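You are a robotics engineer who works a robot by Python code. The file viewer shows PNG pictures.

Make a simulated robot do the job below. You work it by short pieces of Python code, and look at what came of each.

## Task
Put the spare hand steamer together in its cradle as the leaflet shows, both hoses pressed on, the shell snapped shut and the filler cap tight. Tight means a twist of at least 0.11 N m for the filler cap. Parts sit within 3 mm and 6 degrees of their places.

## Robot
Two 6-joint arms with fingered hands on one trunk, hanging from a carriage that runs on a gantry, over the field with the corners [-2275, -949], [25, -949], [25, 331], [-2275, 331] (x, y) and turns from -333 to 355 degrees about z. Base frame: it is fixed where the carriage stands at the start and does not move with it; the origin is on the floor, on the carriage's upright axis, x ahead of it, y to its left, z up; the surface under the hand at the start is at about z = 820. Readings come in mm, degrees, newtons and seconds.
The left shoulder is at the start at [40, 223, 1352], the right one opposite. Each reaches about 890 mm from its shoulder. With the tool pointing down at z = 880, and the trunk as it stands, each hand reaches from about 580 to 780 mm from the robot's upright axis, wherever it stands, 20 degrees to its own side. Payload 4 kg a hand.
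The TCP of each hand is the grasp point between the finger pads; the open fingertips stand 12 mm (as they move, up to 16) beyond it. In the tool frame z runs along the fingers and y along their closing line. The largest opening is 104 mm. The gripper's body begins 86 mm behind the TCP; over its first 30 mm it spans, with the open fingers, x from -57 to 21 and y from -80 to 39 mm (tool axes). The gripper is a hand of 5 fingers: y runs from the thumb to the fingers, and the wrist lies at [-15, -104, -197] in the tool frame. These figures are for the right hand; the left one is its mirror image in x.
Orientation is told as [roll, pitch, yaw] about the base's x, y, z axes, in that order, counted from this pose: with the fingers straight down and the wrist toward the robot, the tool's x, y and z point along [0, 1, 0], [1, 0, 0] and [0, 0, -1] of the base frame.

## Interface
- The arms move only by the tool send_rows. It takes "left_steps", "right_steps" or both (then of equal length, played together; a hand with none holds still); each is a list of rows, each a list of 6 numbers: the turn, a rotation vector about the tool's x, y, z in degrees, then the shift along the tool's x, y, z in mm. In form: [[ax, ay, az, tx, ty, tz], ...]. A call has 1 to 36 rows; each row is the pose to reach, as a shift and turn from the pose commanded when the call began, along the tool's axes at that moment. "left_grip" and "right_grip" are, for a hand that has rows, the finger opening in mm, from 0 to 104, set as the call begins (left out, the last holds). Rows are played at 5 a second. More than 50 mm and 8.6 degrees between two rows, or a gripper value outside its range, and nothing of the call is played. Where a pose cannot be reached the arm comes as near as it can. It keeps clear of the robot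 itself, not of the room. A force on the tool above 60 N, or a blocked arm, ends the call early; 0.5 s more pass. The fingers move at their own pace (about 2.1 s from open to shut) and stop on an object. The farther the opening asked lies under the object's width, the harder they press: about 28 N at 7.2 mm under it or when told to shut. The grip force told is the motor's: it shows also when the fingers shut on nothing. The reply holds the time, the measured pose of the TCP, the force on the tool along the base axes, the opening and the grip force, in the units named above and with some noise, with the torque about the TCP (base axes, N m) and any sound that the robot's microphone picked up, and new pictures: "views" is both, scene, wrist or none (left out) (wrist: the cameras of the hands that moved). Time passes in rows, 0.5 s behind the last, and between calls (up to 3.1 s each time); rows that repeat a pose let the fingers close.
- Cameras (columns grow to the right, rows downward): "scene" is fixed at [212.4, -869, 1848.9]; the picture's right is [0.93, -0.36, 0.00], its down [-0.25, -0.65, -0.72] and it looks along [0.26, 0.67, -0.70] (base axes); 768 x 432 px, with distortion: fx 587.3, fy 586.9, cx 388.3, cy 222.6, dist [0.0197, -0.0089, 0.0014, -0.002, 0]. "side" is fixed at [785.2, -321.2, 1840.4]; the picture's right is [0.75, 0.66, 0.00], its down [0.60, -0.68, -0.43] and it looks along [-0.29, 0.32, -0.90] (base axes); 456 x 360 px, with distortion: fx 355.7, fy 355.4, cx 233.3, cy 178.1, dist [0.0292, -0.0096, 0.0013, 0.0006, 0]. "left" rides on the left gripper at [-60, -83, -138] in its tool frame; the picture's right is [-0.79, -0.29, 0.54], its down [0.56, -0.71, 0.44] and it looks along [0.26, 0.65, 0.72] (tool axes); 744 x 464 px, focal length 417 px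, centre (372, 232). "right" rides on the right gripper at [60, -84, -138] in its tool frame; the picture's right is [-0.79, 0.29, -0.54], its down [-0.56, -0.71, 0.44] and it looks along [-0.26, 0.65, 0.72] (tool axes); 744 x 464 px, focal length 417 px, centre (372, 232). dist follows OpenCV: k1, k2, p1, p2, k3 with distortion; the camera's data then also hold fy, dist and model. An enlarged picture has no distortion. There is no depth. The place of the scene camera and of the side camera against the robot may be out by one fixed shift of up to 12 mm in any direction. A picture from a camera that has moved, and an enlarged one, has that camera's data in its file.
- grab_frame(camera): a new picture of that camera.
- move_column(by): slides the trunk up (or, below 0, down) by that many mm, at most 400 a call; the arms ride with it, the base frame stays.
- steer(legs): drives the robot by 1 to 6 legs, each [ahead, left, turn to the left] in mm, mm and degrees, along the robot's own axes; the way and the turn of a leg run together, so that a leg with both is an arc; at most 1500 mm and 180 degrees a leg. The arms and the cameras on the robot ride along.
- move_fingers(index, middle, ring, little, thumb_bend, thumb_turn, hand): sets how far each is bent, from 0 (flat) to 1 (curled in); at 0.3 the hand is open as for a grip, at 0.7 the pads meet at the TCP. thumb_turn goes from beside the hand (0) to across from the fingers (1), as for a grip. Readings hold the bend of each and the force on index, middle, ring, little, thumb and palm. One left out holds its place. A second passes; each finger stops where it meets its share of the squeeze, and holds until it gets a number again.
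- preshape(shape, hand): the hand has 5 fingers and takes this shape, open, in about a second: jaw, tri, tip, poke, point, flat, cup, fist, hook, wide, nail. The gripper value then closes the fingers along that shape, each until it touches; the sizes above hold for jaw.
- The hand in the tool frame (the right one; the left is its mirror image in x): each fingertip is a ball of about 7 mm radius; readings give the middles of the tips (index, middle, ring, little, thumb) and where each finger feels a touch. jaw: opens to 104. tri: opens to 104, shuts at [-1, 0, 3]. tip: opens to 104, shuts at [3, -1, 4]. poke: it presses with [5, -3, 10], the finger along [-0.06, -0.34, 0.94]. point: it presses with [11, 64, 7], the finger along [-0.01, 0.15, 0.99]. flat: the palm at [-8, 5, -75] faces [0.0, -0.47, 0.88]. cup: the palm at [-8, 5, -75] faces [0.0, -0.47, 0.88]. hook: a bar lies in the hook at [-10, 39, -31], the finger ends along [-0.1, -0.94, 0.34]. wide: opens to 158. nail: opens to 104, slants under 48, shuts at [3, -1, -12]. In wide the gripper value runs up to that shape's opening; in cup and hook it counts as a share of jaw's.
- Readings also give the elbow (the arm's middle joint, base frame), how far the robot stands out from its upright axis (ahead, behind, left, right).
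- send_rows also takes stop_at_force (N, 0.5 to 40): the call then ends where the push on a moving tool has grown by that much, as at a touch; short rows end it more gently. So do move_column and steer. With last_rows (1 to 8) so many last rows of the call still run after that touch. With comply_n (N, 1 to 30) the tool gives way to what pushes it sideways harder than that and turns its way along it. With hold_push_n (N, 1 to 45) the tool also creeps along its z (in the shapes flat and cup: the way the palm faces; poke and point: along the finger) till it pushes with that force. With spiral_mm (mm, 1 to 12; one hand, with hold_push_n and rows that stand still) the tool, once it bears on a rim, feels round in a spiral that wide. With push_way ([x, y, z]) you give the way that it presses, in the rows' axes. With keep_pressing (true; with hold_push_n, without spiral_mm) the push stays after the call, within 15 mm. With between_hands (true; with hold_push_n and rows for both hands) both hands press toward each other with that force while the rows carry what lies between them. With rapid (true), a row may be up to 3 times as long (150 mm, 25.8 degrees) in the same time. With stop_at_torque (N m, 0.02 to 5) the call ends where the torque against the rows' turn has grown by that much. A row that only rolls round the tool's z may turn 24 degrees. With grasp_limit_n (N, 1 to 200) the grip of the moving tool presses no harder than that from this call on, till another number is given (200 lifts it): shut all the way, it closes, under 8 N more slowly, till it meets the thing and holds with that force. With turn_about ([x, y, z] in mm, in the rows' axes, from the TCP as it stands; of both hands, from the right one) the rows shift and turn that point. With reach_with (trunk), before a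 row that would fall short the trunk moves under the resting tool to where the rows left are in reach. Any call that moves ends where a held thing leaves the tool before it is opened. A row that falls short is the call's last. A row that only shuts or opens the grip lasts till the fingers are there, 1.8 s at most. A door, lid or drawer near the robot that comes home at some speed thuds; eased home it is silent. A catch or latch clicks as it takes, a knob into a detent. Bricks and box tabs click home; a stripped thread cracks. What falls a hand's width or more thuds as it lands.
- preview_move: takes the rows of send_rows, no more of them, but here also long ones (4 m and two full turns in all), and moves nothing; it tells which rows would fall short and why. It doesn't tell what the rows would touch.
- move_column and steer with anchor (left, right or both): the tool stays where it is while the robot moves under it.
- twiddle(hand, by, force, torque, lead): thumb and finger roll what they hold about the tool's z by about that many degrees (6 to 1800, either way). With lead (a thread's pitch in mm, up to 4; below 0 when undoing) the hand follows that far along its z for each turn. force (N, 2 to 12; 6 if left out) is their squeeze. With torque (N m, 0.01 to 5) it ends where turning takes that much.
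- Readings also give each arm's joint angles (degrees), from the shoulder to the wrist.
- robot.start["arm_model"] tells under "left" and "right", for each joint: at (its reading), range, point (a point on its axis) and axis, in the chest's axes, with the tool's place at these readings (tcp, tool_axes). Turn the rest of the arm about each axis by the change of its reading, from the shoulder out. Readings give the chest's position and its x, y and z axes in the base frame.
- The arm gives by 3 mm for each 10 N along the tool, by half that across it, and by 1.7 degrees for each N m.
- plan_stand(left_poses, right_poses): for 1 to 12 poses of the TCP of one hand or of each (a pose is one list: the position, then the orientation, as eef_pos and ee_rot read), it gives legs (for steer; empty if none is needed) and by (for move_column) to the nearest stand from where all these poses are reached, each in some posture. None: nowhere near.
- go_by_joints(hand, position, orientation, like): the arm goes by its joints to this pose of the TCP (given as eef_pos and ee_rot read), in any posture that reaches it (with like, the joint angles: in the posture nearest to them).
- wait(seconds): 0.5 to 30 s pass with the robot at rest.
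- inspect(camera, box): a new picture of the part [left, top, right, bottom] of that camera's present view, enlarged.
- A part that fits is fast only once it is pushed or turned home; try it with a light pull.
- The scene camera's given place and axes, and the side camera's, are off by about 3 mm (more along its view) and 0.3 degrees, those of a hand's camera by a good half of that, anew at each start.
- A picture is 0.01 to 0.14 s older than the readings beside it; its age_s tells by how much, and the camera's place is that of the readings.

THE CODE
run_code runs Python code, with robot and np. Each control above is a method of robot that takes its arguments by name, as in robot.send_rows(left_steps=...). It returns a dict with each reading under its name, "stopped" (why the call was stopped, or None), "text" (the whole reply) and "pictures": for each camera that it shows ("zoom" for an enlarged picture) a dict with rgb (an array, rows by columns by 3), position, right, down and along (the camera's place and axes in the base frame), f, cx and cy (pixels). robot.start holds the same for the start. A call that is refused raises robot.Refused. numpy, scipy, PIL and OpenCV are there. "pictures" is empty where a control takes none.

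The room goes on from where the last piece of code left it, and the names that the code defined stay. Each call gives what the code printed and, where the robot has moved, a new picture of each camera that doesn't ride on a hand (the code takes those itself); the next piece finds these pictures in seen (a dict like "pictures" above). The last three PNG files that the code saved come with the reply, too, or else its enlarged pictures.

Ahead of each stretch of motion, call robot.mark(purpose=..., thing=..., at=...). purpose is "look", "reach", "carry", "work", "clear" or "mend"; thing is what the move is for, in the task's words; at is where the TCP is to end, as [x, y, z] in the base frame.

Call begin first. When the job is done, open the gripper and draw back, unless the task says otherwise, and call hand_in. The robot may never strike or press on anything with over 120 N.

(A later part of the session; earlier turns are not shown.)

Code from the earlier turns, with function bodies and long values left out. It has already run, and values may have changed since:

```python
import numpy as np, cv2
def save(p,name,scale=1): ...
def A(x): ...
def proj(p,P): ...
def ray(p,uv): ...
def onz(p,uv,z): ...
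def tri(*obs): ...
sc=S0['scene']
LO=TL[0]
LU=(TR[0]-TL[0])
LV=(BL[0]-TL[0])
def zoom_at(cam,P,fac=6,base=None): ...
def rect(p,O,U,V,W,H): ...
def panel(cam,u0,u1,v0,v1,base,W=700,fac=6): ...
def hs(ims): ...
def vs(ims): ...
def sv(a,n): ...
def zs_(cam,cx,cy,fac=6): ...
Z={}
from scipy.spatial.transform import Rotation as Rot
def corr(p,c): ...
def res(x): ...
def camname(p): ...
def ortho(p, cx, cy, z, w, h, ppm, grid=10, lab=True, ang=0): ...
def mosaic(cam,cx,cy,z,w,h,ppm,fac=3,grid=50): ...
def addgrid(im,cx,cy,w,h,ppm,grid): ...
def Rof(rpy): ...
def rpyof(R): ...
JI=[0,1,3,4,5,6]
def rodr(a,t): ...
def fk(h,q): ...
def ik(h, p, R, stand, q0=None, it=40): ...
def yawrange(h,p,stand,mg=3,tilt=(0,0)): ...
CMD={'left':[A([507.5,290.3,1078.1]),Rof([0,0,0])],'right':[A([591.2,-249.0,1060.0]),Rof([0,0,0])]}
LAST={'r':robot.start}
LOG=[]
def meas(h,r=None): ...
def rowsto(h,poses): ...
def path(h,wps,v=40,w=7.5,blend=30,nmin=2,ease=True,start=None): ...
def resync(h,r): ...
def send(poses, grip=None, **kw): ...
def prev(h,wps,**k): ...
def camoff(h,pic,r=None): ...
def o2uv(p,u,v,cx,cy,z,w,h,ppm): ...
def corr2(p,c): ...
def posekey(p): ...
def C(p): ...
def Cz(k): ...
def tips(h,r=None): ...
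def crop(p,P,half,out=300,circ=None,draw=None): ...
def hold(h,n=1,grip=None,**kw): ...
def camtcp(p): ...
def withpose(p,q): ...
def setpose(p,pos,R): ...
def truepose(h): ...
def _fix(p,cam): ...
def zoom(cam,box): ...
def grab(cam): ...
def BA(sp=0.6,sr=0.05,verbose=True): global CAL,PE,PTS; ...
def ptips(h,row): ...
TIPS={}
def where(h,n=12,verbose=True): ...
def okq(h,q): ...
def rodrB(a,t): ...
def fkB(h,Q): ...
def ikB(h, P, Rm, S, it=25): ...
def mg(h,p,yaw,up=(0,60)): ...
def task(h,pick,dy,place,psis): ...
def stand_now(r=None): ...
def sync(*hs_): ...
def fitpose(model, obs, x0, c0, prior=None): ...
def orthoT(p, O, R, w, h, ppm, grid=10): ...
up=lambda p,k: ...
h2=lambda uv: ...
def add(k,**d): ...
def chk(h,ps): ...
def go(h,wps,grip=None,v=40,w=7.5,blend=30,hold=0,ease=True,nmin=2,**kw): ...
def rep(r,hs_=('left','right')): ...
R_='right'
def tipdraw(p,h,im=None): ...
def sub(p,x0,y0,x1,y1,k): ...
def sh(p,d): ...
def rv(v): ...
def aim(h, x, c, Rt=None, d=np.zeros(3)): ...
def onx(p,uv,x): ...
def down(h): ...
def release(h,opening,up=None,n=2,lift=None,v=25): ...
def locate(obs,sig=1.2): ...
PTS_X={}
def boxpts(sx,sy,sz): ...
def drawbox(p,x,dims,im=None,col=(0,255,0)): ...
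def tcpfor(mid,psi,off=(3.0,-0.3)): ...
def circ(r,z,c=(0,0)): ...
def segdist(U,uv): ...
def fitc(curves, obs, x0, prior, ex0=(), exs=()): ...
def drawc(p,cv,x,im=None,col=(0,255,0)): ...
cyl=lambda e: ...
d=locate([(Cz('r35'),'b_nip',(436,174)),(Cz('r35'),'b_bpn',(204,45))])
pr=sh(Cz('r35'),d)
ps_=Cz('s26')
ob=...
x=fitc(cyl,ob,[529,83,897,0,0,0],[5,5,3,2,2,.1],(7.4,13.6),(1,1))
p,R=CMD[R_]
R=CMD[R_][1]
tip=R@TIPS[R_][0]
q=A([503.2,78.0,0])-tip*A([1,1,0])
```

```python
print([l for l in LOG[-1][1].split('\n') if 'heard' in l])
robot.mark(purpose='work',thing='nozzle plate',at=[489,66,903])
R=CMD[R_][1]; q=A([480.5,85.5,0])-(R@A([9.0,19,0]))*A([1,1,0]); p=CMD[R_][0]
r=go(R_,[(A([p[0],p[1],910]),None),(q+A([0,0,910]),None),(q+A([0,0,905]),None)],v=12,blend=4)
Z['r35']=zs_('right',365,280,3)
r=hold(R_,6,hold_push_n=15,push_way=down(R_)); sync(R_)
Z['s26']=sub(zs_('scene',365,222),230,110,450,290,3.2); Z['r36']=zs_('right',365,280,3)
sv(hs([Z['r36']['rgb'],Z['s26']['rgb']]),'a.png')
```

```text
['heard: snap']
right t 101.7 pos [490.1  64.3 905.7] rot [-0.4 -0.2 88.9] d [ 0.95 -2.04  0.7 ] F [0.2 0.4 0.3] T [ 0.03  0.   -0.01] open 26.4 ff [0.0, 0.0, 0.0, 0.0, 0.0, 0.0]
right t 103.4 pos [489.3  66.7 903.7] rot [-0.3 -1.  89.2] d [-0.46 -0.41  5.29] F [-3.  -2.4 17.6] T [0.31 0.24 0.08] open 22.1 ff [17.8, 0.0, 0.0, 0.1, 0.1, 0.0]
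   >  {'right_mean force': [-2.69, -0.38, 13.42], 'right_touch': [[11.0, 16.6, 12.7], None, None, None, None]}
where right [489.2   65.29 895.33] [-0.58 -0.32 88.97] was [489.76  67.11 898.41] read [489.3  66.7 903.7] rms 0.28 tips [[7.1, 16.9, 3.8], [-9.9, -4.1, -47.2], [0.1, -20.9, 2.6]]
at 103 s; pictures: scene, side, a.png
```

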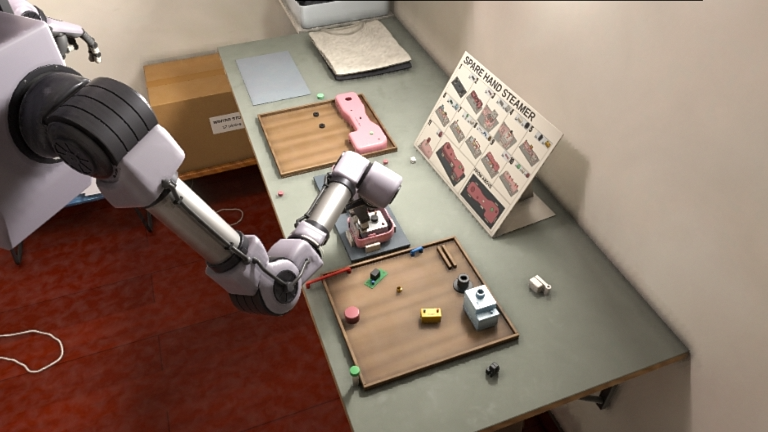

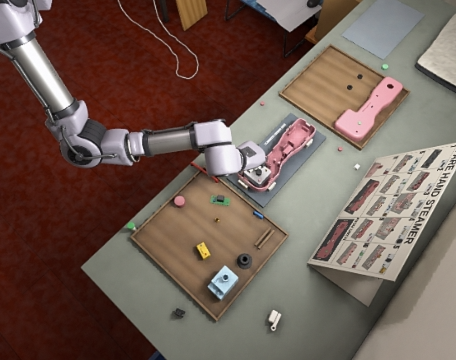

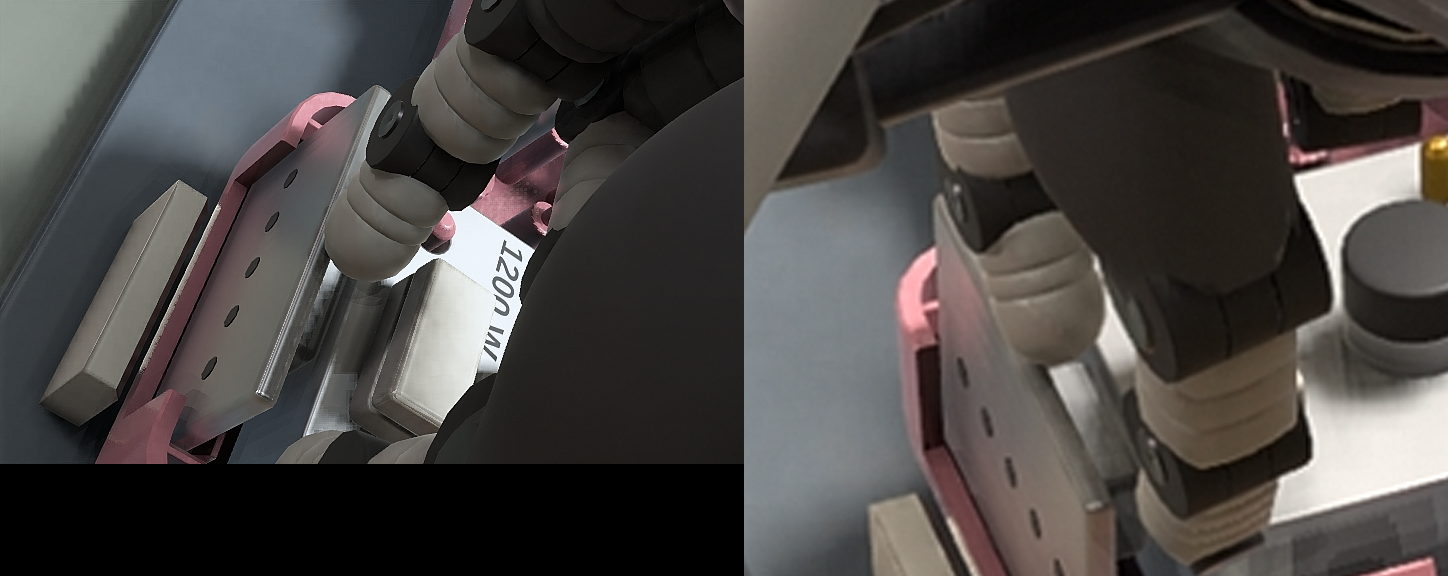

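```python
def panelavg(cam,u0,u1,v0,v1,base,W=500,n=4):
    O=LO+u0*LU+v0*LV; U=(u1-u0)*LU; V=(v1-v0)*LV; H=int(W*np.linalg.norm(V)/np.linalg.norm(U))
    return np.mean([rect(zoom_at(cam,O+U/2+V/2,6,base),O,U,V,W,H) for i in range(n)],0)
a=panelavg('scene',0.86,0.925,0.095,0.175,sc); b=panelavg('scene',0.80,0.865,0.20,0.28,sc); c=panelavg('scene',0.03,0.095,0.49,0.57,sc)
e=panelavg('scene',0.60,0.665,0.81,0.89,sc); f=panelavg('scene',0.235,0.30,0.75,0.83,sc); g=panelavg('scene',0.415,0.48,0.49,0.57,sc)
sv(vs([hs([a,b,c]),hs([e,f,g])]),'a.png')
```

```text
at 103 s; pictures: a.png
```

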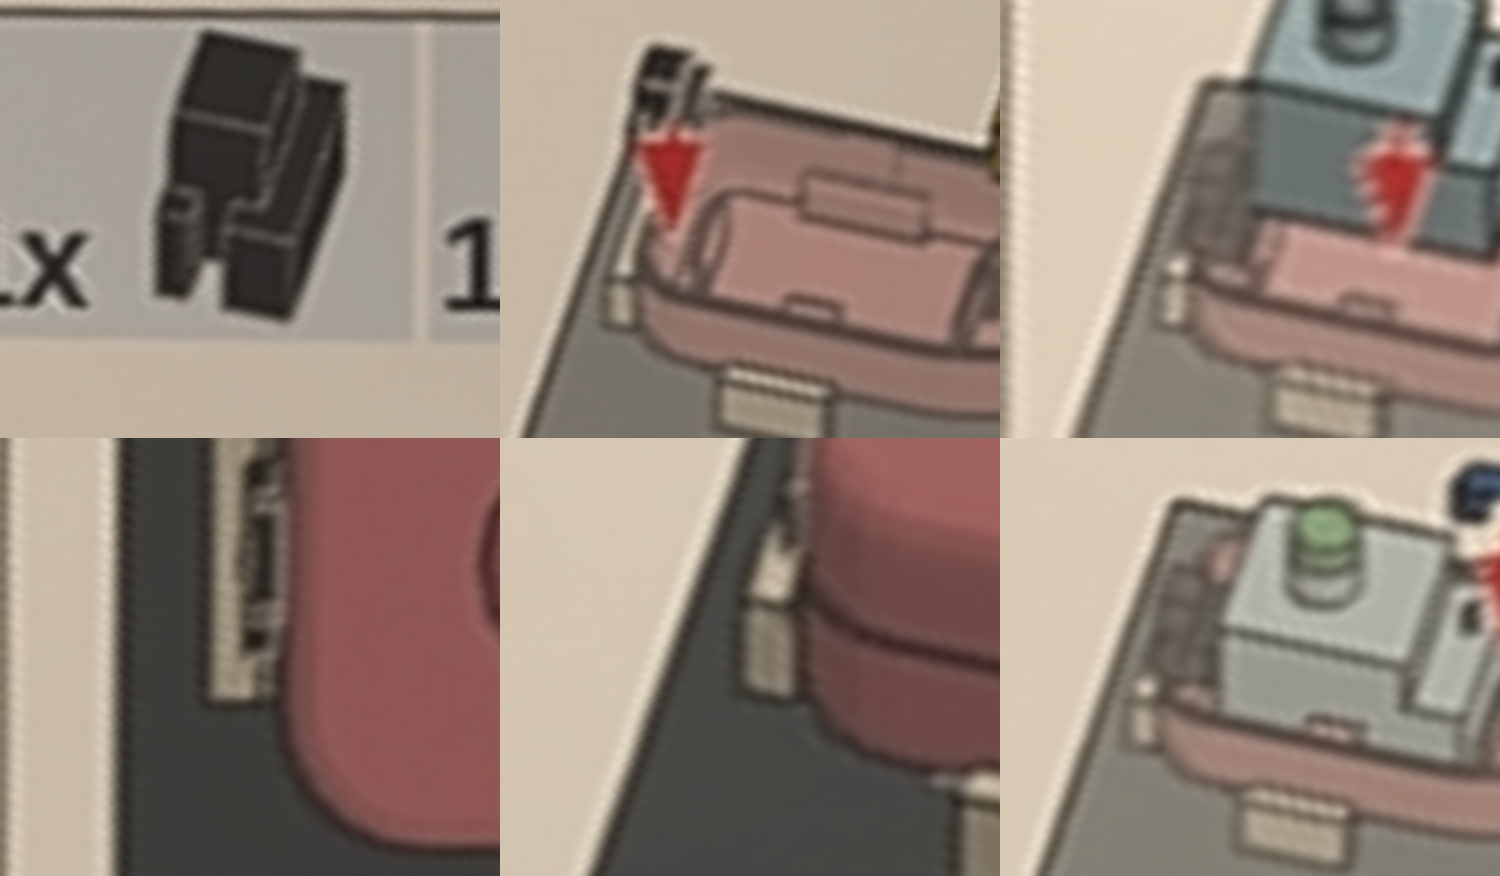

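```python
G=np.array([[x,y,hd,z] for x in range(-170,26,24) for y in range(0,261,26) for hd in (28,32,36,40,44,48) for z in(1340,1380,1421)],float); MG={}; print(len(G))
TK={'sock':task('right',(624,-351,845),-159,(532,332,880),[78]),
'pump':task('right',(559,-188,842),71,(540,220,875),[0]),
'pcb0':task('right',(488,-39,842),-59,(540,160,880),[-10]),
'pcb90':task('right',(488,-39,842),-59,(540,160,880),[80]),
'tank':task('right',(661,-215,870),0,(533,285,890),[0])}
for k,v in TK.items(): i=v.argmax(); print(k,(v>3).sum(),G[i],round(v[i],1))
for grp in (['pump','pcb90','tank','sock'],['sock','pump']):
    sco=np.min([TK[k] for k in grp],0); print(grp)
    for i in np.argsort(-sco)[:6]: print(G[i],{k:int(TK[k][i]) for k in TK})
```

```text
1782
sock 412 [ -74.   26.   48. 1421.] 26.1
pump 307 [-170.   26.   44. 1380.] 20.9
pcb0 1104 [-170.  260.   48. 1421.] 30.0
pcb90 1160 [-146.    0.   44. 1380.] 38.0
tank 281 [-170.   52.   48. 1380.] 22.0
['pump', 'pcb90', 'tank', 'sock']
[ -98.    0.   48. 1421.] {'sock': 12, 'pump': 11, 'pcb0': 8, 'pcb90': 34, 'tank': 15}
[-122.   26.   44. 1380.] {'sock': 10, 'pump': 10, 'pcb0': 5, 'pcb90': 33, 'tank': 15}
[ -98.   26.   48. 1421.] {'sock': 12, 'pump': 10, 'pcb0': 8, 'pcb90': 31, 'tank': 15}
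[-122.   26.   40. 1340.] {'sock': 18, 'pump': 9, 'pcb0': 2, 'pcb90': 28, 'tank': 10}
[ -98.   26.   44. 1421.] {'sock': 6, 'pump': 14, 'pcb0': 10, 'pcb90': 34, 'tank': 10}
[-122.   52.   40. 1340.] {'sock': 17, 'pump': 6, 'pcb0': 2, 'pcb90': 28, 'tank': 10}
['sock', 'pump']
[ -98.    0.   48. 1421.] {'sock': 12, 'pump': 11, 'pcb0': 8, 'pcb90': 34, 'tank': 15}
[ -74.   52.   44. 1421.] {'sock': 18, 'pump': 10, 'pcb0': 9, 'pcb90': 31, 'tank': 3}
[-122.   26.   44. 1380.] {'sock': 10, 'pump': 10, 'pcb0': 5, 'pcb90': 33, 'tank': 15}
[ -50.  130.   40. 1421.] {'sock': 11, 'pump': 10, 'pcb0': 11, 'pcb90': 24, 'tank': -1}
[-122.   52.   36. 1340.] {'sock': 10, 'pump': 10, 'pcb0': 5, 'pcb90': 28, 'tank': 4}
[ -98.   26.   48. 1421.] {'sock': 12, 'pump': 10, 'pcb0': 8, 'pcb90': 31, 'tank': 15}
at 103 s; pictures: none, as the robot has not moved
```

```python
robot.mark(purpose='clear',thing='nozzle plate',at=[500,0,960])
p=CMD[R_][0]
r=go(R_,[(p+A([0,0,35]),None),((510,-10,965),(0,0,60))],blend=15)
robot.mark(purpose='reach',thing='socket',at=[624,-351,845])
r=robot.steer(legs=[[46,45,0.5]]); rep(r,[R_]); print(stand_now()); sync(R_)
pk=tcpfor((623.9,-351.0,868),-81,(2.7,-1))
r=go(R_,[(pk+A([-20,25,100]),(0,0,-60)),(pk+A([0,0,30]),(0,0,-81)),(pk,None)],grip=25,w=8); sync(R_)
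Z['r37']=zs_('right',345,330,3.5); Z['s28']=zs_('scene',492,368)
sv(hs([Z['r37']['rgb'],Z['s28']['rgb']]),'a.png')
```

```text
right t 105.3 pos [510.   -9.2 966.3] rot [ 0.  -0.4 59.8] d [0.  0.8 1.3] F [ 0.1  0.2 -0.3] T [0.01 0.01 0.02] open 25.0 ff [0.1, 0.0, 0.0, 0.0, 0.0, 0.1]
right t 106.5 pos [509.9  57.7 966.1] rot [ 0.   0.1 60.4] d [-0.1 67.7  1.1] F [-0.4  0.5 -0.6] T [-0.01  0.    0.01] open 25.0 ff [0.0, 0.1, 0.1, 0.0, 0.1, 0.1]
[-96.3, 18.8, 46.4019227142681, 1421.9]
where right [510.64  58.26 965.97] [ 0.05  0.05 60.38] was [510. -10. 965.] read [509.9  57.7 966.1] rms 0.26 tips [[6.9, 19.8, 5.1], [-10.0, -4.0, -46.8], [-0.1, -21.0, 3.3]]
Traceback (most recent call last):
  File "code95", line 8, in <module>
    r=go(R_,[(pk+A([-20,25,100]),(0,0,-60)),(pk+A([0,0,30]),(0,0,-81)),(pk,None)],grip=25,w=8); sync(R_)
  File "code50", line 8, in go
    chk(h,ps[:36])
    ~~~^^^^^^^^^^^
  File "code50", line 5, in chk
    if 'every row' not in t: raise Exception(t)
                             ^^^^^^^^^^^^^^^^^^
Exception: right hand would fall short: row 10, 11, 12, 13, 14, 15, 16, 17 (row 10: the arm can't take that pose from this posture; short by 25.0 mm and 7.0 degrees; another posture of the arm reaches the last pose; with reach_with the robot looks for a place from which the rows are in reach)
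at 107 s; pictures: scene, side
```

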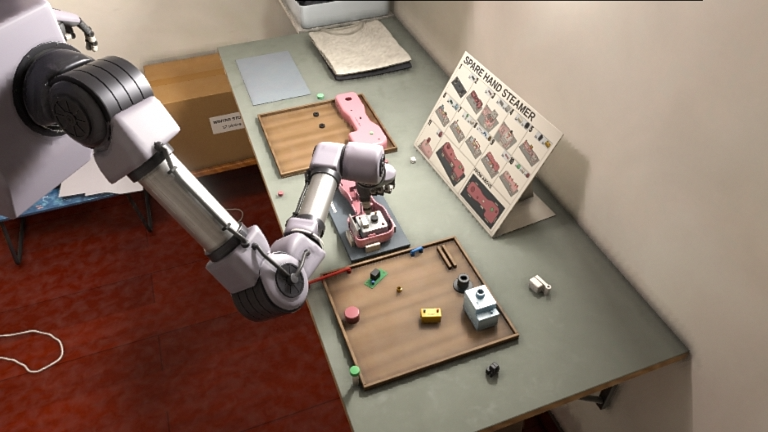

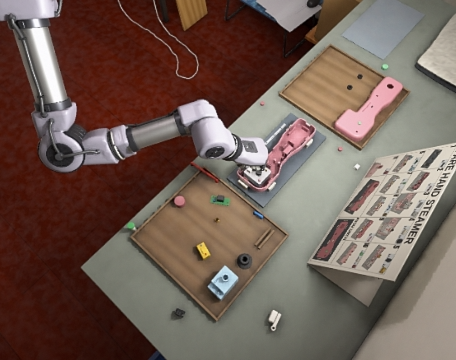

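```python
def jpath(h,ps,step=2):
    S=stand_now(); q=A(LAST['r'][h+'_joint angles'])[JI]
    for i,(p,R) in enumerate(ps):
        q,e,m=ik(h,p,R,S,q)
        if i%step==0 or e>1 or i==len(ps)-1: print(i+1,np.round(p),round(rpyof(R)[2]),np.round(q),round(e,1),round(m))
jpath(R_,path(R_,[(pk+A([-20,25,100]),(0,0,-60)),(pk+A([0,0,30]),(0,0,-81)),(pk,None)],w=8))
```

```text
1 [513.  49. 966.] 57 [-10.  40. 110.  38. -58.   2.] 0.0 34
3 [523.   5. 966.] 44 [-18.  46. 112.  30. -52.  23.] 0.0 32
5 [535. -44. 967.] 28 [-27.  54. 112.  20. -49.  49.] 0.0 32
7 [546. -93. 967.] 13 [-36.  62. 110.  12. -48.  76.] 0.0 30
9 [ 558. -142.  967.] -2 [-51.  78. 108.   8. -47. 110.] 0.9 15
10 [ 563. -166.  967.] -10 [-55.  83. 107.  10. -49. 120.] 8.9 11
11 [ 569. -190.  967.] -17 [-54.  83. 106.  15. -51. 123.] 21.6 12
12 [ 575. -215.  967.] -25 [-54.  83. 105.  20. -53. 126.] 26.1 12
13 [ 581. -239.  968.] -32 [-53.  83. 104.  25. -56. 127.] 35.0 13
14 [ 586. -263.  968.] -40 [-65.  95. 101.  30. -50. 145.] 34.5 1
15 [ 592. -288.  968.] -48 [-64.  95.  98.  37. -51. 146.] 31.4 2
16 [ 598. -311.  966.] -55 [-62.  93.  94.  42. -53. 144.] 22.5 4
17 [ 604. -329.  955.] -63 [-60.  91.  90.  46. -53. 144.] 0.2 6
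18 [ 611. -340.  933.] -70 [-66. 104.  84.  60. -42. 155.] 95.0 0
19 [ 619. -349.  905.] -78 [-66. 107.  81.  71. -40. 155.] 217.9 0
20 [ 621. -352.  881.] -81 [-66. 111.  78.  77. -36. 156.] 259.2 0
21 [ 621. -352.  868.] -81 [-66. 112.  77.  78. -33. 158.] 271.6 0
at 107 s; pictures: none, as the robot has not moved
```

```python
def qof(h,p,R):
    q,m=ikB(h,A([p]),np.array([R]),A([stand_now()]),40); q2,e,_=ik(h,p,R,stand_now(),q[0]); return q2,m[0]
def fkw(h,q):
    S=stand_now(); Rz=Rot.from_euler('z',S[2],degrees=True).as_matrix(); p,R,pts,_=fk(h,q); o=A([S[0],S[1],S[3]])
    return Rz@p+o,Rz@R,[Rz@x+o for x in pts]
for z in(868,900,930,960):
    print(z,qof(R_,A([pk[0],pk[1],z]),Rof([0,0,-81])))
q0=A(LAST['r']['right_joint angles'])[JI]; q1,_=qof(R_,A([pk[0],pk[1],900]),Rof([0,0,-81]))
for t in np.linspace(0,1,9):
    p,R,pts=fkw(R_,q0+(q1-q0)*t); print(np.round(p),np.round(rpyof(R)),'elbow',np.round(pts[2]))
```

```text
868 (array([  0.63,  46.09,  49.13,  14.65, -72.37, 110.78]), np.float64(24.132838659097047))
900 (array([ -5.98,  50.96,  59.6 ,  20.69, -77.8 , 113.86]), np.float64(34.04445414513391))
930 (array([-11.96,  56.4 ,  67.63,  27.05, -81.12, 117.47]), np.float64(28.59751282131149))
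960 (array([-18.95,  63.41,  74.69,  34.94, -82.37, 122.31]), np.float64(21.591400623084994))
[510.  59. 966.] [ 0.  0. 60.] elbow [ 241. -261. 1151.]
[528.  18. 940.] [ 4.  7. 45.] elbow [ 248. -264. 1157.]
[546. -26. 919.] [ 5. 14. 28.] elbow [ 254. -268. 1163.]
[564. -73. 902.] [ 3. 18. 10.] elbow [ 261. -271. 1169.]
[ 580. -122.  891.] [-1. 19. -9.] elbow [ 268. -274. 1176.]
[ 596. -175.  884.] [ -4.  18. -29.] elbow [ 274. -277. 1182.]
[ 608. -232.  883.] [ -5.  13. -47.] elbow [ 280. -279. 1189.]
[ 617. -291.  888.] [ -4.   7. -64.] elbow [ 286. -282. 1196.]
[ 621. -352.  900.] [  0.   0. -81.] elbow [ 292. -285. 1203.]
at 107 s; pictures: none, as the robot has not moved
```

```python
def jwp(h,pa,Ra,pb,Rb,zmin,ts=(0.25,0.5,0.75),tilt=1.0):
    qa,_=qof(h,pa,Ra); qb,_=qof(h,pb,Rb); out=[]
    for t in ts:
        p,R,_=fkw(h,qa+(qb-qa)*t); p[2]=max(p[2],zmin); e=rpyof(R); out.append((p,Rof([e[0]*tilt,e[1]*tilt,e[2]])))
    return out
def path(h,wps,v=40,w=7.5,blend=30,nmin=2,ease=True,start=None):
    p0,R0=start or CMD[h]
    P=[A(p0)]; Q=[rpyof(R0)]
    for p,R in wps:
        if R is None: q=Q[-1].copy()
        else:
            q=A(R).copy() if np.ndim(R)==1 else rpyof(R); q[2]=Q[-1][2]+(q[2]-Q[-1][2]+180)%360-180
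        P.append(A(p)); Q.append(q)
    X=np.hstack([np.array(P),np.array(Q)]); pts=[X[0]]
    for i in range(1,len(X)-1):
        a,b,c=X[i-1],X[i],X[i+1]; la=np.linalg.norm((b-a)[:3])+1e-6; lc=np.linalg.norm((c-b)[:3])+1e-6
        bl=blend[i-1] if np.ndim(blend) else blend
        s_=b+(a-b)*min(bl/la,0.5); e_=b+(c-b)*min(bl/lc,0.5)
        for t in np.linspace(0,1,12): pts.append((1-t)**2*s_+2*t*(1-t)*b+t*t*e_)
    pts.append(X[-1]); pts=np.array(pts); d=np.diff(pts,axis=0)
    RR=Rot.from_euler('xyz',pts[:,3:],degrees=True); dr=np.degrees((RR[1:]*RR[:-1].inv()).magnitude())
    L=np.concatenate([[0],np.cumsum(np.maximum(np.linalg.norm(d[:,:3],axis=1)/v,dr/w)+1e-9)])
    n=max(nmin,int(np.ceil(L[-1]+(2 if ease else 0))))
    while True:
        sp=np.ones(n)
        if ease:
            k=np.arange(n); sp=np.minimum(1,np.minimum((k+1)/2.5,(n-k)/3.0))
        if sp.sum()>=L[-1]-1e-6: break
        n+=1
    ss=np.cumsum(sp)/sp.sum()*L[-1]
    Y=np.stack([np.interp(ss,L,pts[:,j]) for j in range(6)],1)
    return [(y[:3],Rof(y[3:])) for y in Y]
Rk=Rof([0,0,-81])
wp=jwp(R_,*CMD[R_],pk+A([0,0,40]),Rk,935,tilt=0.8)+[(pk+A([0,0,40]),Rk),(pk,None)]
jpath(R_,path(R_,wp,w=8),3)
r=go(R_,wp,grip=25,w=8); sync(R_)
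Z['r37']=zs_('right',345,330,3.5); Z['s28']=zs_('scene',492,368)
sv(hs([Z['r37']['rgb'],Z['s28']['rgb']]),'a.png')
```

```text
1 [514.  51. 963.] 57 [ -9.  39. 109.  38. -60.   1.] 0.2 35
4 [535.  -4. 944.] 37 [-11.  42. 104.  34. -62.  22.] 0.0 40
7 [557. -64. 935.] 14 [-13.  47. 100.  31. -64.  45.] 0.0 44
10 [ 578. -126.  935.] -10 [-16.  53.  96.  31. -69.  67.] 0.0 46
13 [ 596. -195.  935.] -34 [-18.  57.  91.  31. -73.  87.] 0.0 42
16 [ 610. -267.  927.] -57 [-17.  57.  81.  30. -76. 103.] 0.0 39
19 [ 620. -345.  905.] -79 [ -8.  52.  63.  22. -78. 114.] 0.1 37
21 [ 621. -352.  868.] -81 [  1.  46.  49.  15. -72. 111.] 0.0 43
right t 111.3 pos [ 621.  -353.3  867.4] rot [  0.1   0.  -81. ] d [-0.39 -0.89 -0.6 ] F [0.5 0.1 0.7] T [ 0.01 -0.02 -0.01] open 22.8 ff [0.0, 0.0, 0.0, 0.0, 0.1, 0.0]
where right [ 621.66 -352.53  868.28] [ -0.04   0.   -80.95] was [ 621.39 -352.41  868.  ] read [ 621.  -353.3  867.4] rms 0.28 tips [[6.9, 19.0, 5.3], [-10.0, -4.0, -46.8], [0.0, -20.0, 3.4]]
at 111 s; pictures: scene, side, a.png
```

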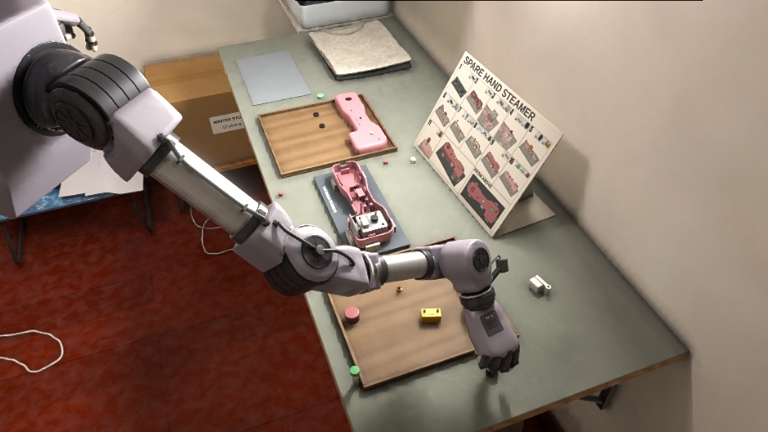

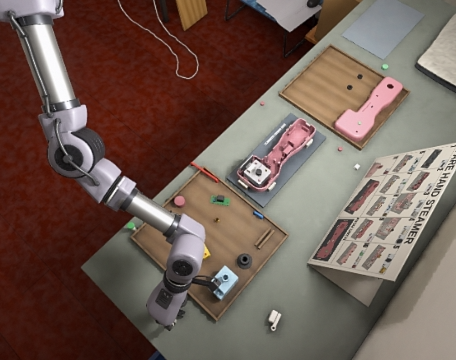

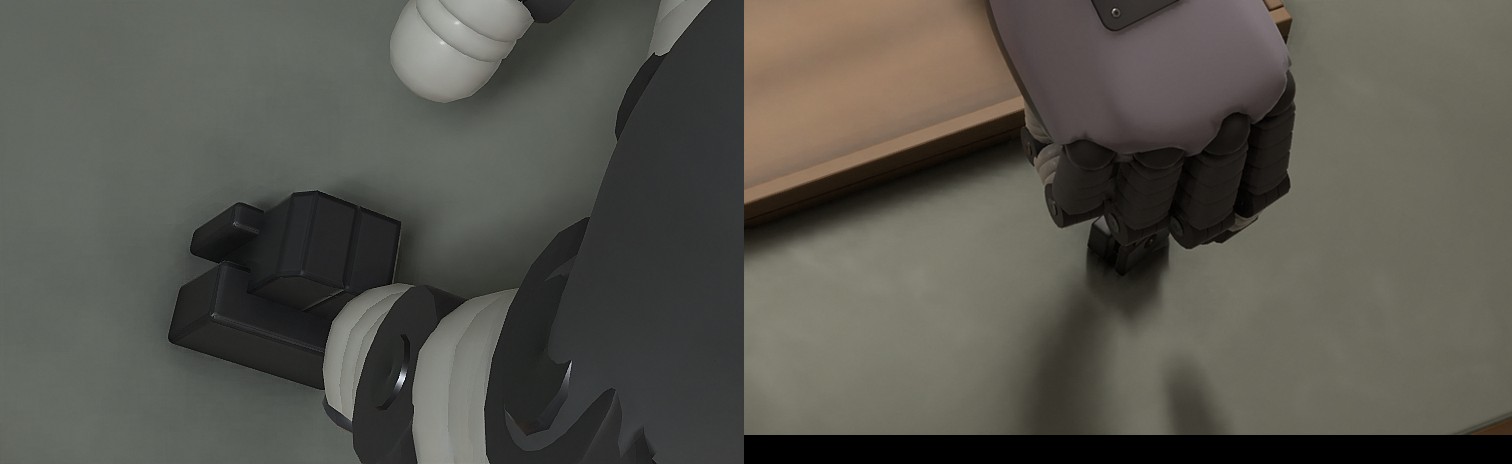

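```python
def gam(im,g=0.55): return (255*(np.asarray(im)/255.)**g).astype('uint8')
Z['r38']=zs_('right',325,345,6); Z['r11b']=sub(Z['r11'],250,110,500,360,2); Z['s7b']=sub(Z['s7'],280,275,405,400,4)
Z['s29']=sub(zs_('scene',345,175),290,100,470,260,3); Z['d36']=sub(zs_('side',300,125),160,90,320,230,3.4)
sv(vs([hs([gam(Z['r38']['rgb']),gam(Z['r11b']['rgb']),gam(Z['s7b']['rgb'])]),hs([Z['s29']['rgb'],Z['d36']['rgb']])]),'a.png')
```

```text
at 111 s; pictures: a.png
```

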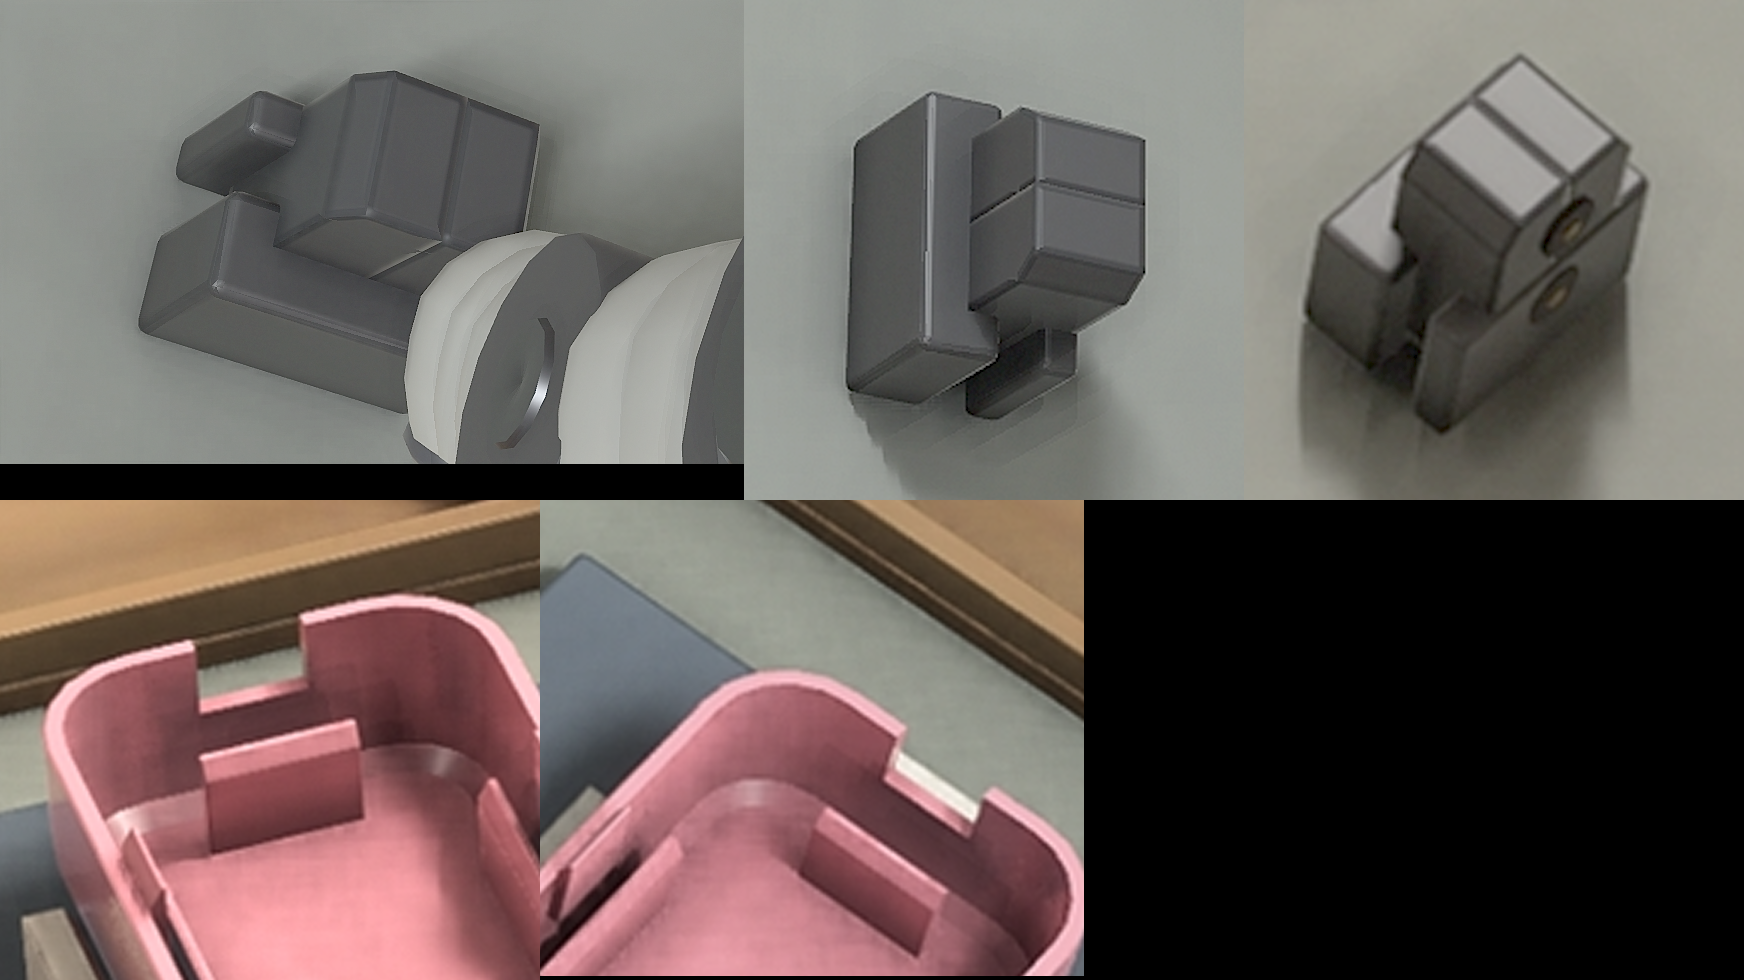

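```python
SK={'t_mm':[('r38',(370,213)),('r11b',(293,115)),('s7b',(277,57))],'t_mp':[('r38',(393,72)),('r11b',(401,138)),('s7b',(373,140))],'t_pp':[('r38',(539,124)),('r11b',(401,266)),('s7b',(277,222))],'t_pm':[('r11b',(291,249)),('s7b',(181,140))],
'f_mm':[('r38',(216,286)),('r11b',(186,92))],'f_pm':[('r11b',(182,339)),('s7b',(76,226))],'b_mm':[('r38',(139,330)),('r11b',(110,146))],'f_mg':[('r38',(232,193)),('r11b',(255,108))]}
SP={}
for n,o in SK.items(): SP[n],e=tri(*[(Cz(k),uv) for k,uv in o]); print(n,SP[n],e)
c=np.mean([SP[k] for k in('t_mm','t_mp','t_pp','t_pm')],0); v=SP['f_pm']-SP['f_mm']; ang=np.degrees(np.arctan2(v[1],v[0])); print(c,ang)
zf=SP['f_mm'][2]
for n,(k,uv,z) in dict(thin_mg=('r38',(252,128),zf),thin_mo=('r38',(260,91),zf),thin_pg=('r11b',(305,364),zf),thin_po=('r11b',(332,372),zf),f_pg=('r11b',(253,352),zf)).items(): SP[n]=onz(Cz(k),uv,z)
for n in SP: print(n,rv([0,0,-ang])@(SP[n]-c))
for n,(a,b) in dict(lo=((190,141),(366,226)),li=((193,151),(356,237)),ro=((301,115),(451,287)),ri=((304,126),(443,297)),sl=((200,212),(345,276)),sr=((307,189),(431,337))).items():
    X,e=tri((Cz('s29'),a),(Cz('d36'),b)); PTS_X['n_'+n]=X; print(n,X,e)
```

```text
t_mm [ 626.93 -343.62  845.44] [0.5, 0.3, 0.3]
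t_mp [ 630.84 -353.56  845.48] [0.5, 0.6, 0.2]
t_pp [ 619.48 -357.76  846.06] [0.5, 0.4, 0.2]
t_pm [ 615.79 -348.17  845.59] [0.1, 0.1]
f_mm [ 630.49 -337.48  834.02] [0.4, 0.4]
f_pm [ 608.94 -346.22  834.21] [0.3, 0.3]
b_mm [ 630.36 -337.53  819.83] [0.6, 0.6]
f_mg [ 633.25 -344.15  833.57] [0.5, 0.5]
[ 623.26 -350.78  845.64] -157.92649510449775
t_mm [-6.09 -5.25 -0.2 ]
t_mp [-5.98  5.43 -0.16]
t_pp [6.13 5.05 0.41]
t_pm [ 5.94 -5.22 -0.05]
f_mm [-11.69  -9.6  -11.62]
f_pm [ 11.56  -9.6  -11.43]
b_mm [-11.56  -9.61 -25.82]
f_mg [-11.75  -2.39 -12.08]
thin_mg [-11.63   2.13 -11.62]
thin_mo [-11.6    5.11 -11.62]
thin_pg [ 11.39   2.97 -11.62]
thin_po [ 11.67   5.72 -11.62]
f_pg [ 11.16  -2.29 -11.62]
lo [523.04 336.49 870.44] [0.1, 0.1]
li [522.9 334.1 870.2] [0.1, 0.1]
ro [540.17 335.75 871.01] [0.1, 0.1]
ri [540.09 334.   870.18] [0.0, 0.0]
sl [523.13 334.47 858.54] [0.2, 0.2]
sr [540.08 334.96 857.59] [0.1, 0.1]
at 111 s; pictures: none, as the robot has not moved
```

```python
print(onz(Cz('r38'),(370,213),845.6),onz(Cz('r38'),(539,124),845.6))
r=go(R_,[(tcpfor((623.3,-350.8,858),-84.5,(2.8,-1.2)),(0,0,-84.5)),(tcpfor((623.3,-350.8,847.6),-84.5,(2.8,-1.2)),None)],v=12,blend=4)
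assert np.linalg.norm(r['right_contact_force'])<4
r=hold(R_,2,grip=0,grasp_limit_n=14); sync(R_)
Z['r39']=zs_('right',365,310,4.5); sv(gam(Z['r39']['rgb']),'a.png')
```

```text
[ 626.7  -343.09  845.6 ] [ 619.15 -357.57  845.6 ]
right t 112.4 pos [ 621.2 -351.6  848.4] rot [  0.1   0.1 -84.4] d [0.57 0.66 0.8 ] F [-0.4  0.4  0.3] T [-0.04  0.    0.  ] open 22.8 ff [0.0, 0.0, 0.0, 0.1, 0.1, 0.0]
right t 114.1 pos [ 621.2 -351.6  848.5] rot [  0.2   0.  -84.4] d [0.57 0.66 0.9 ] F [ 0.2 -1.2  0.9] T [-0.01  0.03  0.02] open 3.5 ff [13.6, 0.0, 0.0, 0.0, 13.6, 0.0]
   >  {'right_mean force': [0.08, -0.2, 0.14], 'right_touch': [[4.1, 3.1, 3.8], None, None, None, [-0.4, -7.1, 2.2]]}
where right [ 620.7  -352.4   847.32] [  0.06  -0.09 -84.52] was [ 620.63 -352.26  847.6 ] read [ 621.2 -351.6  848.5] rms 0.24 tips [[6.1, 6.0, 4.0], [-10.0, -2.8, -54.1], [-3.0, -11.1, 2.1]]
at 114 s; pictures: scene, side, a.png
```

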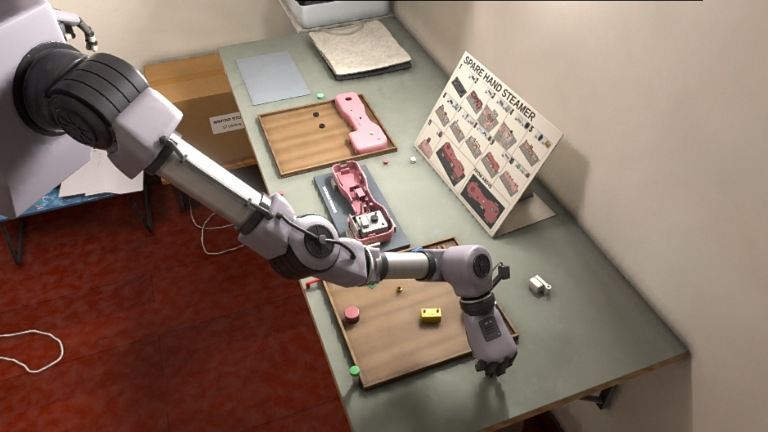

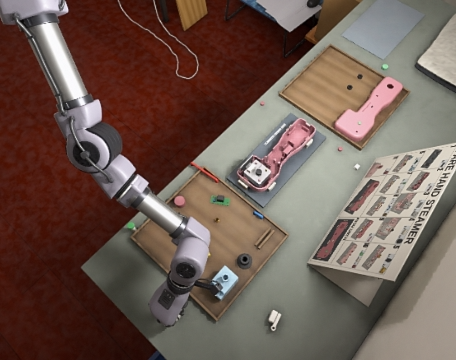

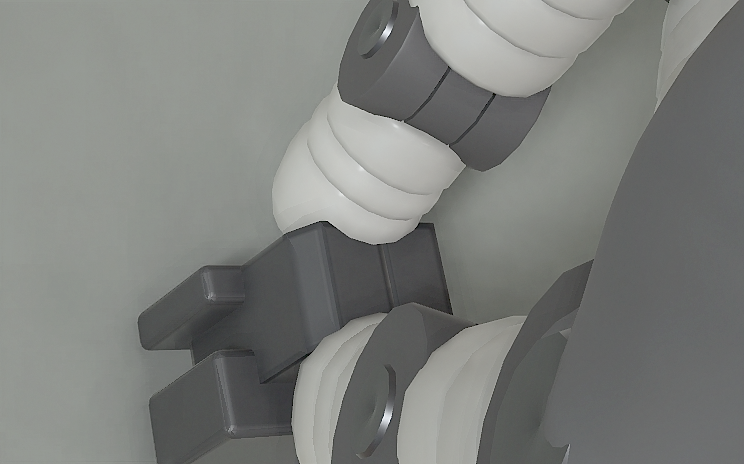

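```python
SO=dict(t_mm=(-6.05,-5.25,0),t_mp=(-6.05,5.25,0),t_pp=(6.05,5.25,0),t_pm=(6.05,-5.25,0),f_mm=(-11.65,-9.6,-11.6),f_pm=(11.65,-9.6,-11.6),b_mm=(-11.6,-9.6,-25.8),f_mg=(-11.65,-2.3,-11.6),thin_mg=(-11.6,2.3,-11.6),thin_mo=(-11.6,5.3,-11.6))
pr=Cz('r39')
x=fitpose(SO,[(pr,'t_mp',(322,222)),(pr,'t_pp',(433,223)),(pr,'f_mm',(229,429)),(pr,'f_mg',(219,352)),(pr,'thin_mg',(210,297)),(pr,'thin_mo',(204,266))],[623.3,-350.8,845.6,0,0,-150],np.zeros(3),prior=[9,9,0.7,3,3,50])
print(Rot.from_matrix(rv(x[3:])).as_euler('xyz',degrees=True))
wh=aim(R_,x,(531.55,335.1,903)); print(wh[0],rpyof(wh[1]))
robot.mark(purpose='carry',thing='socket',at=[float(wh[0][0]),float(wh[0][1]),883])
p0,R0_=CMD[R_]
wp=[(p0+A([0,0,70]),None)]+jwp(R_,p0+A([0,0,70]),R0_,wh[0]+A([0,0,35]),wh[1],950,ts=(0.2,0.4,0.6,0.8),tilt=0.7)+[(wh[0]+A([0,0,35]),wh[1]),wh]
jpath(R_,path(R_,wp,w=8),4)
```

```text
fit [ 620.77 -351.18  845.83   -0.05    1.61 -141.86] res [-0.1, 0.2, -0.1, 0.0, 0.1, 0.1, -0.1, -0.4, 0.0, 0.1, 0.1, -0.0, -0.1, -0.0, 0.1, -0.0, 0.2, 0.0]
[  -1.17    0.37 -141.87]
[532.35 335.99 904.51] [ 0.38 -1.28 57.35]
1 [ 621. -352.  863.] -85 [  4.  45.  45.  13. -73. 112.] 0.0 42
5 [ 606. -260.  942.] -66 [-14.  57.  83.  31. -85. 110.] 0.1 30
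9 [ 586. -117.  950.] -36 [ -5.  46.  93.  23. -88.  84.] 0.0 27
13 [570.  27. 950.] -4 [  8.  28.  92.  13. -85.  52.] 0.0 30
17 [554. 174. 950.] 27 [ 19.  12.  83.   7. -76.  20.] 0.0 35
21 [534. 324. 938.] 55 [ 31.  -1.  65.   6. -59. -10.] 0.0 22
23 [532. 336. 905.] 57 [ 33.  -1.  56.   8. -51. -13.] 0.0 22
at 114 s; pictures: none, as the robot has not moved
```

```python
r=go(R_,wp,w=8); sync(R_)
Z['r40']=zs_('right',345,330,3.5); Z['s29']=sub(zs_('scene',345,165),290,100,470,290,2.6); Z['d36']=sub(zs_('side',300,120),160,90,320,250,3)
sv(hs([gam(Z['r40']['rgb'],0.7),gam(Z['s29']['rgb'],0.7),gam(Z['d36']['rgb'],0.7)]),'a.png')
```

```text
right t 119.2 pos [531.7 337.2 904.6] rot [ 0.8 -1.2 57.4] d [-0.65  1.21  0.09] F [0.3 0.2 0. ] T [0.03 0.01 0.01] open 3.6 ff [13.8, 0.0, 0.1, 0.1, 13.8, 0.0]
   >  {'right_touch': [[4.8, 2.8, 3.2], None, None, None, [0.5, -7.2, 3.1]]}
where right [532.44 336.11 905.31] [ 0.4  -1.33 57.3 ] was [532.35 335.99 904.51] read [531.7 337.2 904.6] rms 0.26 tips [[6.0, 6.8, 4.0], [-10.0, -2.1, -59.0], [-1.0, -12.2, 3.1]]
at 119 s; pictures: scene, side, a.png
```

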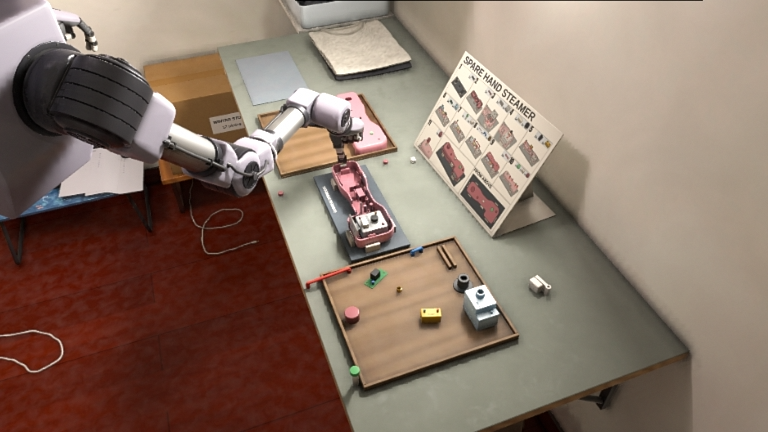

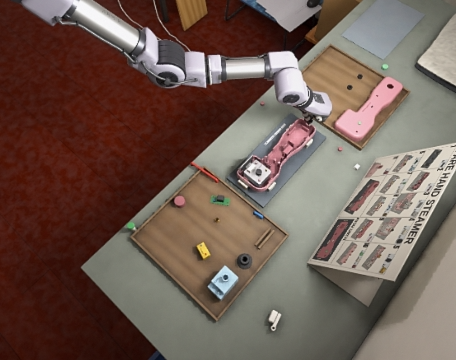

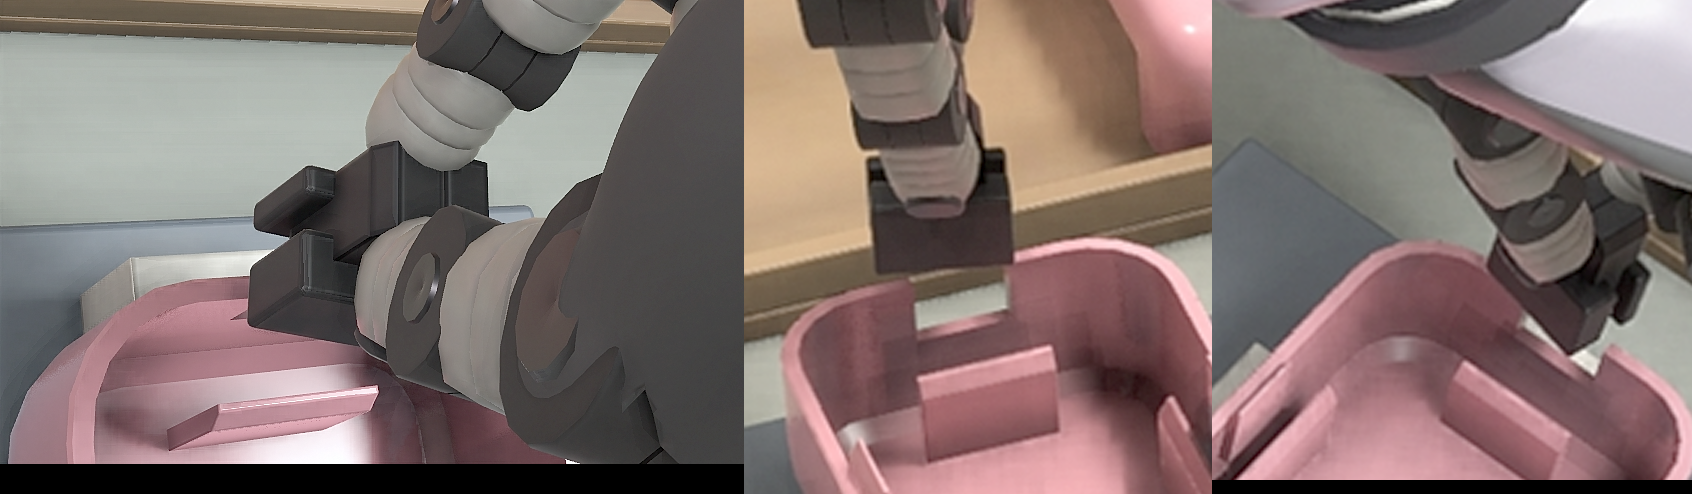

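```python
SO['b_pm']=(11.6,-9.6,-25.8)
PTS_X['rib_l'],e=tri((Cz('s29'),(173,378)),(Cz('d36'),(254,362))); print(PTS_X['rib_l'],e)
PTS_X['rib_r'],e=tri((Cz('s29'),(309,346)),(Cz('d36'),(370,439))); print(PTS_X['rib_r'],e)
d=locate([(Cz('r40'),'rib_l',(218,403)),(Cz('r40'),'rib_r',(377,386))])
pr=sh(Cz('r40'),d); ps_=Cz('s29'); pd=Cz('d36')
x=fitpose(SO,[(pr,'t_mp',(399,141)),(pr,'t_pp',(486,162)),(pr,'f_mm',(305,290)),(pr,'f_mg',(305,231)),(pr,'thin_mg',(306,190)),(pr,'thin_mo',(307,167)),(pr,'b_mm',(248,327)),(ps_,'b_mm',(131,274)),(ps_,'b_pm',(270,264)),(ps_,'f_mm',(125,207)),(ps_,'f_pm',(267,197)),(pd,'b_pm',(356,355)),(pd,'f_pm',(372,312))],[531.5,335,903,0,0,-10],np.zeros(3))
```

```text
[519.91 323.3  859.05] [0.2, 0.2]
[545.03 325.22 857.26] [0.3, 0.3]
hand off [-0.73  1.64 -0.11] res [0.2, 1.0, -0.2, -1.1]
fit [529.69 337.43 903.31  -3.32   0.73 -14.38] res [-0.0, 0.2, -0.1, 0.5, -0.3, -0.1, 0.1, -0.3, 0.2, 0.3, 0.2, 0.2, -0.1, 0.0, 0.2, 0.2, -0.3, 0.3, 0.2, -0.2, -0.5, -0.1, 0.1, 0.2, 0.7, -0.5]
at 119 s; pictures: none, as the robot has not moved
```

```python
w1=aim(R_,x,(531.55,335.1,898.5),d=d)
r=go(R_,[w1],v=8,w=5); sync(R_)
Z['r40']=zs_('right',345,330,3.5); Z['s29']=sub(zs_('scene',345,165),290,100,470,290,2.6); Z['d36']=sub(zs_('side',300,120),160,90,320,250,3)
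def sockc(e=None):
    def bx(x0,x1,y0,y1,z0,z1): return A([[x0,y0,z0],[x1,y0,z0],[x1,y1,z0],[x0,y1,z0],[x0,y0,z0],[x0,y0,z1],[x1,y0,z1],[x1,y0,z0],[x1,y0,z1],[x1,y1,z1],[x1,y1,z0],[x1,y1,z1],[x0,y1,z1],[x0,y1,z0],[x0,y1,z1],[x0,y0,z1]])
    return dict(a=bx(-11.65,11.65,-9.6,-2.3,-25.8,-11.6),b=bx(-11.65,11.65,2.3,5.3,-25.8,-11.6))
xe=[531.55,335.1,898.5,0,0,0]
sv(hs([drawc(sh(Cz('r40'),d),sockc(),xe,gam(Z['r40']['rgb'],0.7)),drawc(Cz('s29'),sockc(),xe,gam(Z['s29']['rgb'],0.7)),drawc(Cz('d36'),sockc(),xe,gam(Z['d36']['rgb'],0.7))]),'a.png')
```

```text
right t 120.6 pos [533.3 333.  899.4] rot [ 1.2 -4.5 71.8] d [-0.84 -1.16 -1.16] F [ 0.  -0.3  0.7] T [ 0.   -0.03  0.  ] open 3.6 ff [13.7, 0.0, 0.0, 0.0, 13.8, 0.1]
   >  {'right_touch': [[4.8, 2.8, 4.3], None, None, None, [1.1, -6.5, 3.5]]}
where right [534.   334.07 900.72] [ 1.16 -4.65 71.66] was [534.14 334.16 900.56] read [533.3 333.  899.4] rms 0.27 tips [[6.1, 7.1, 4.1], [-10.2, -1.9, -58.8], [-0.9, -12.0, 3.1]]
at 121 s; pictures: scene, side, a.png
```

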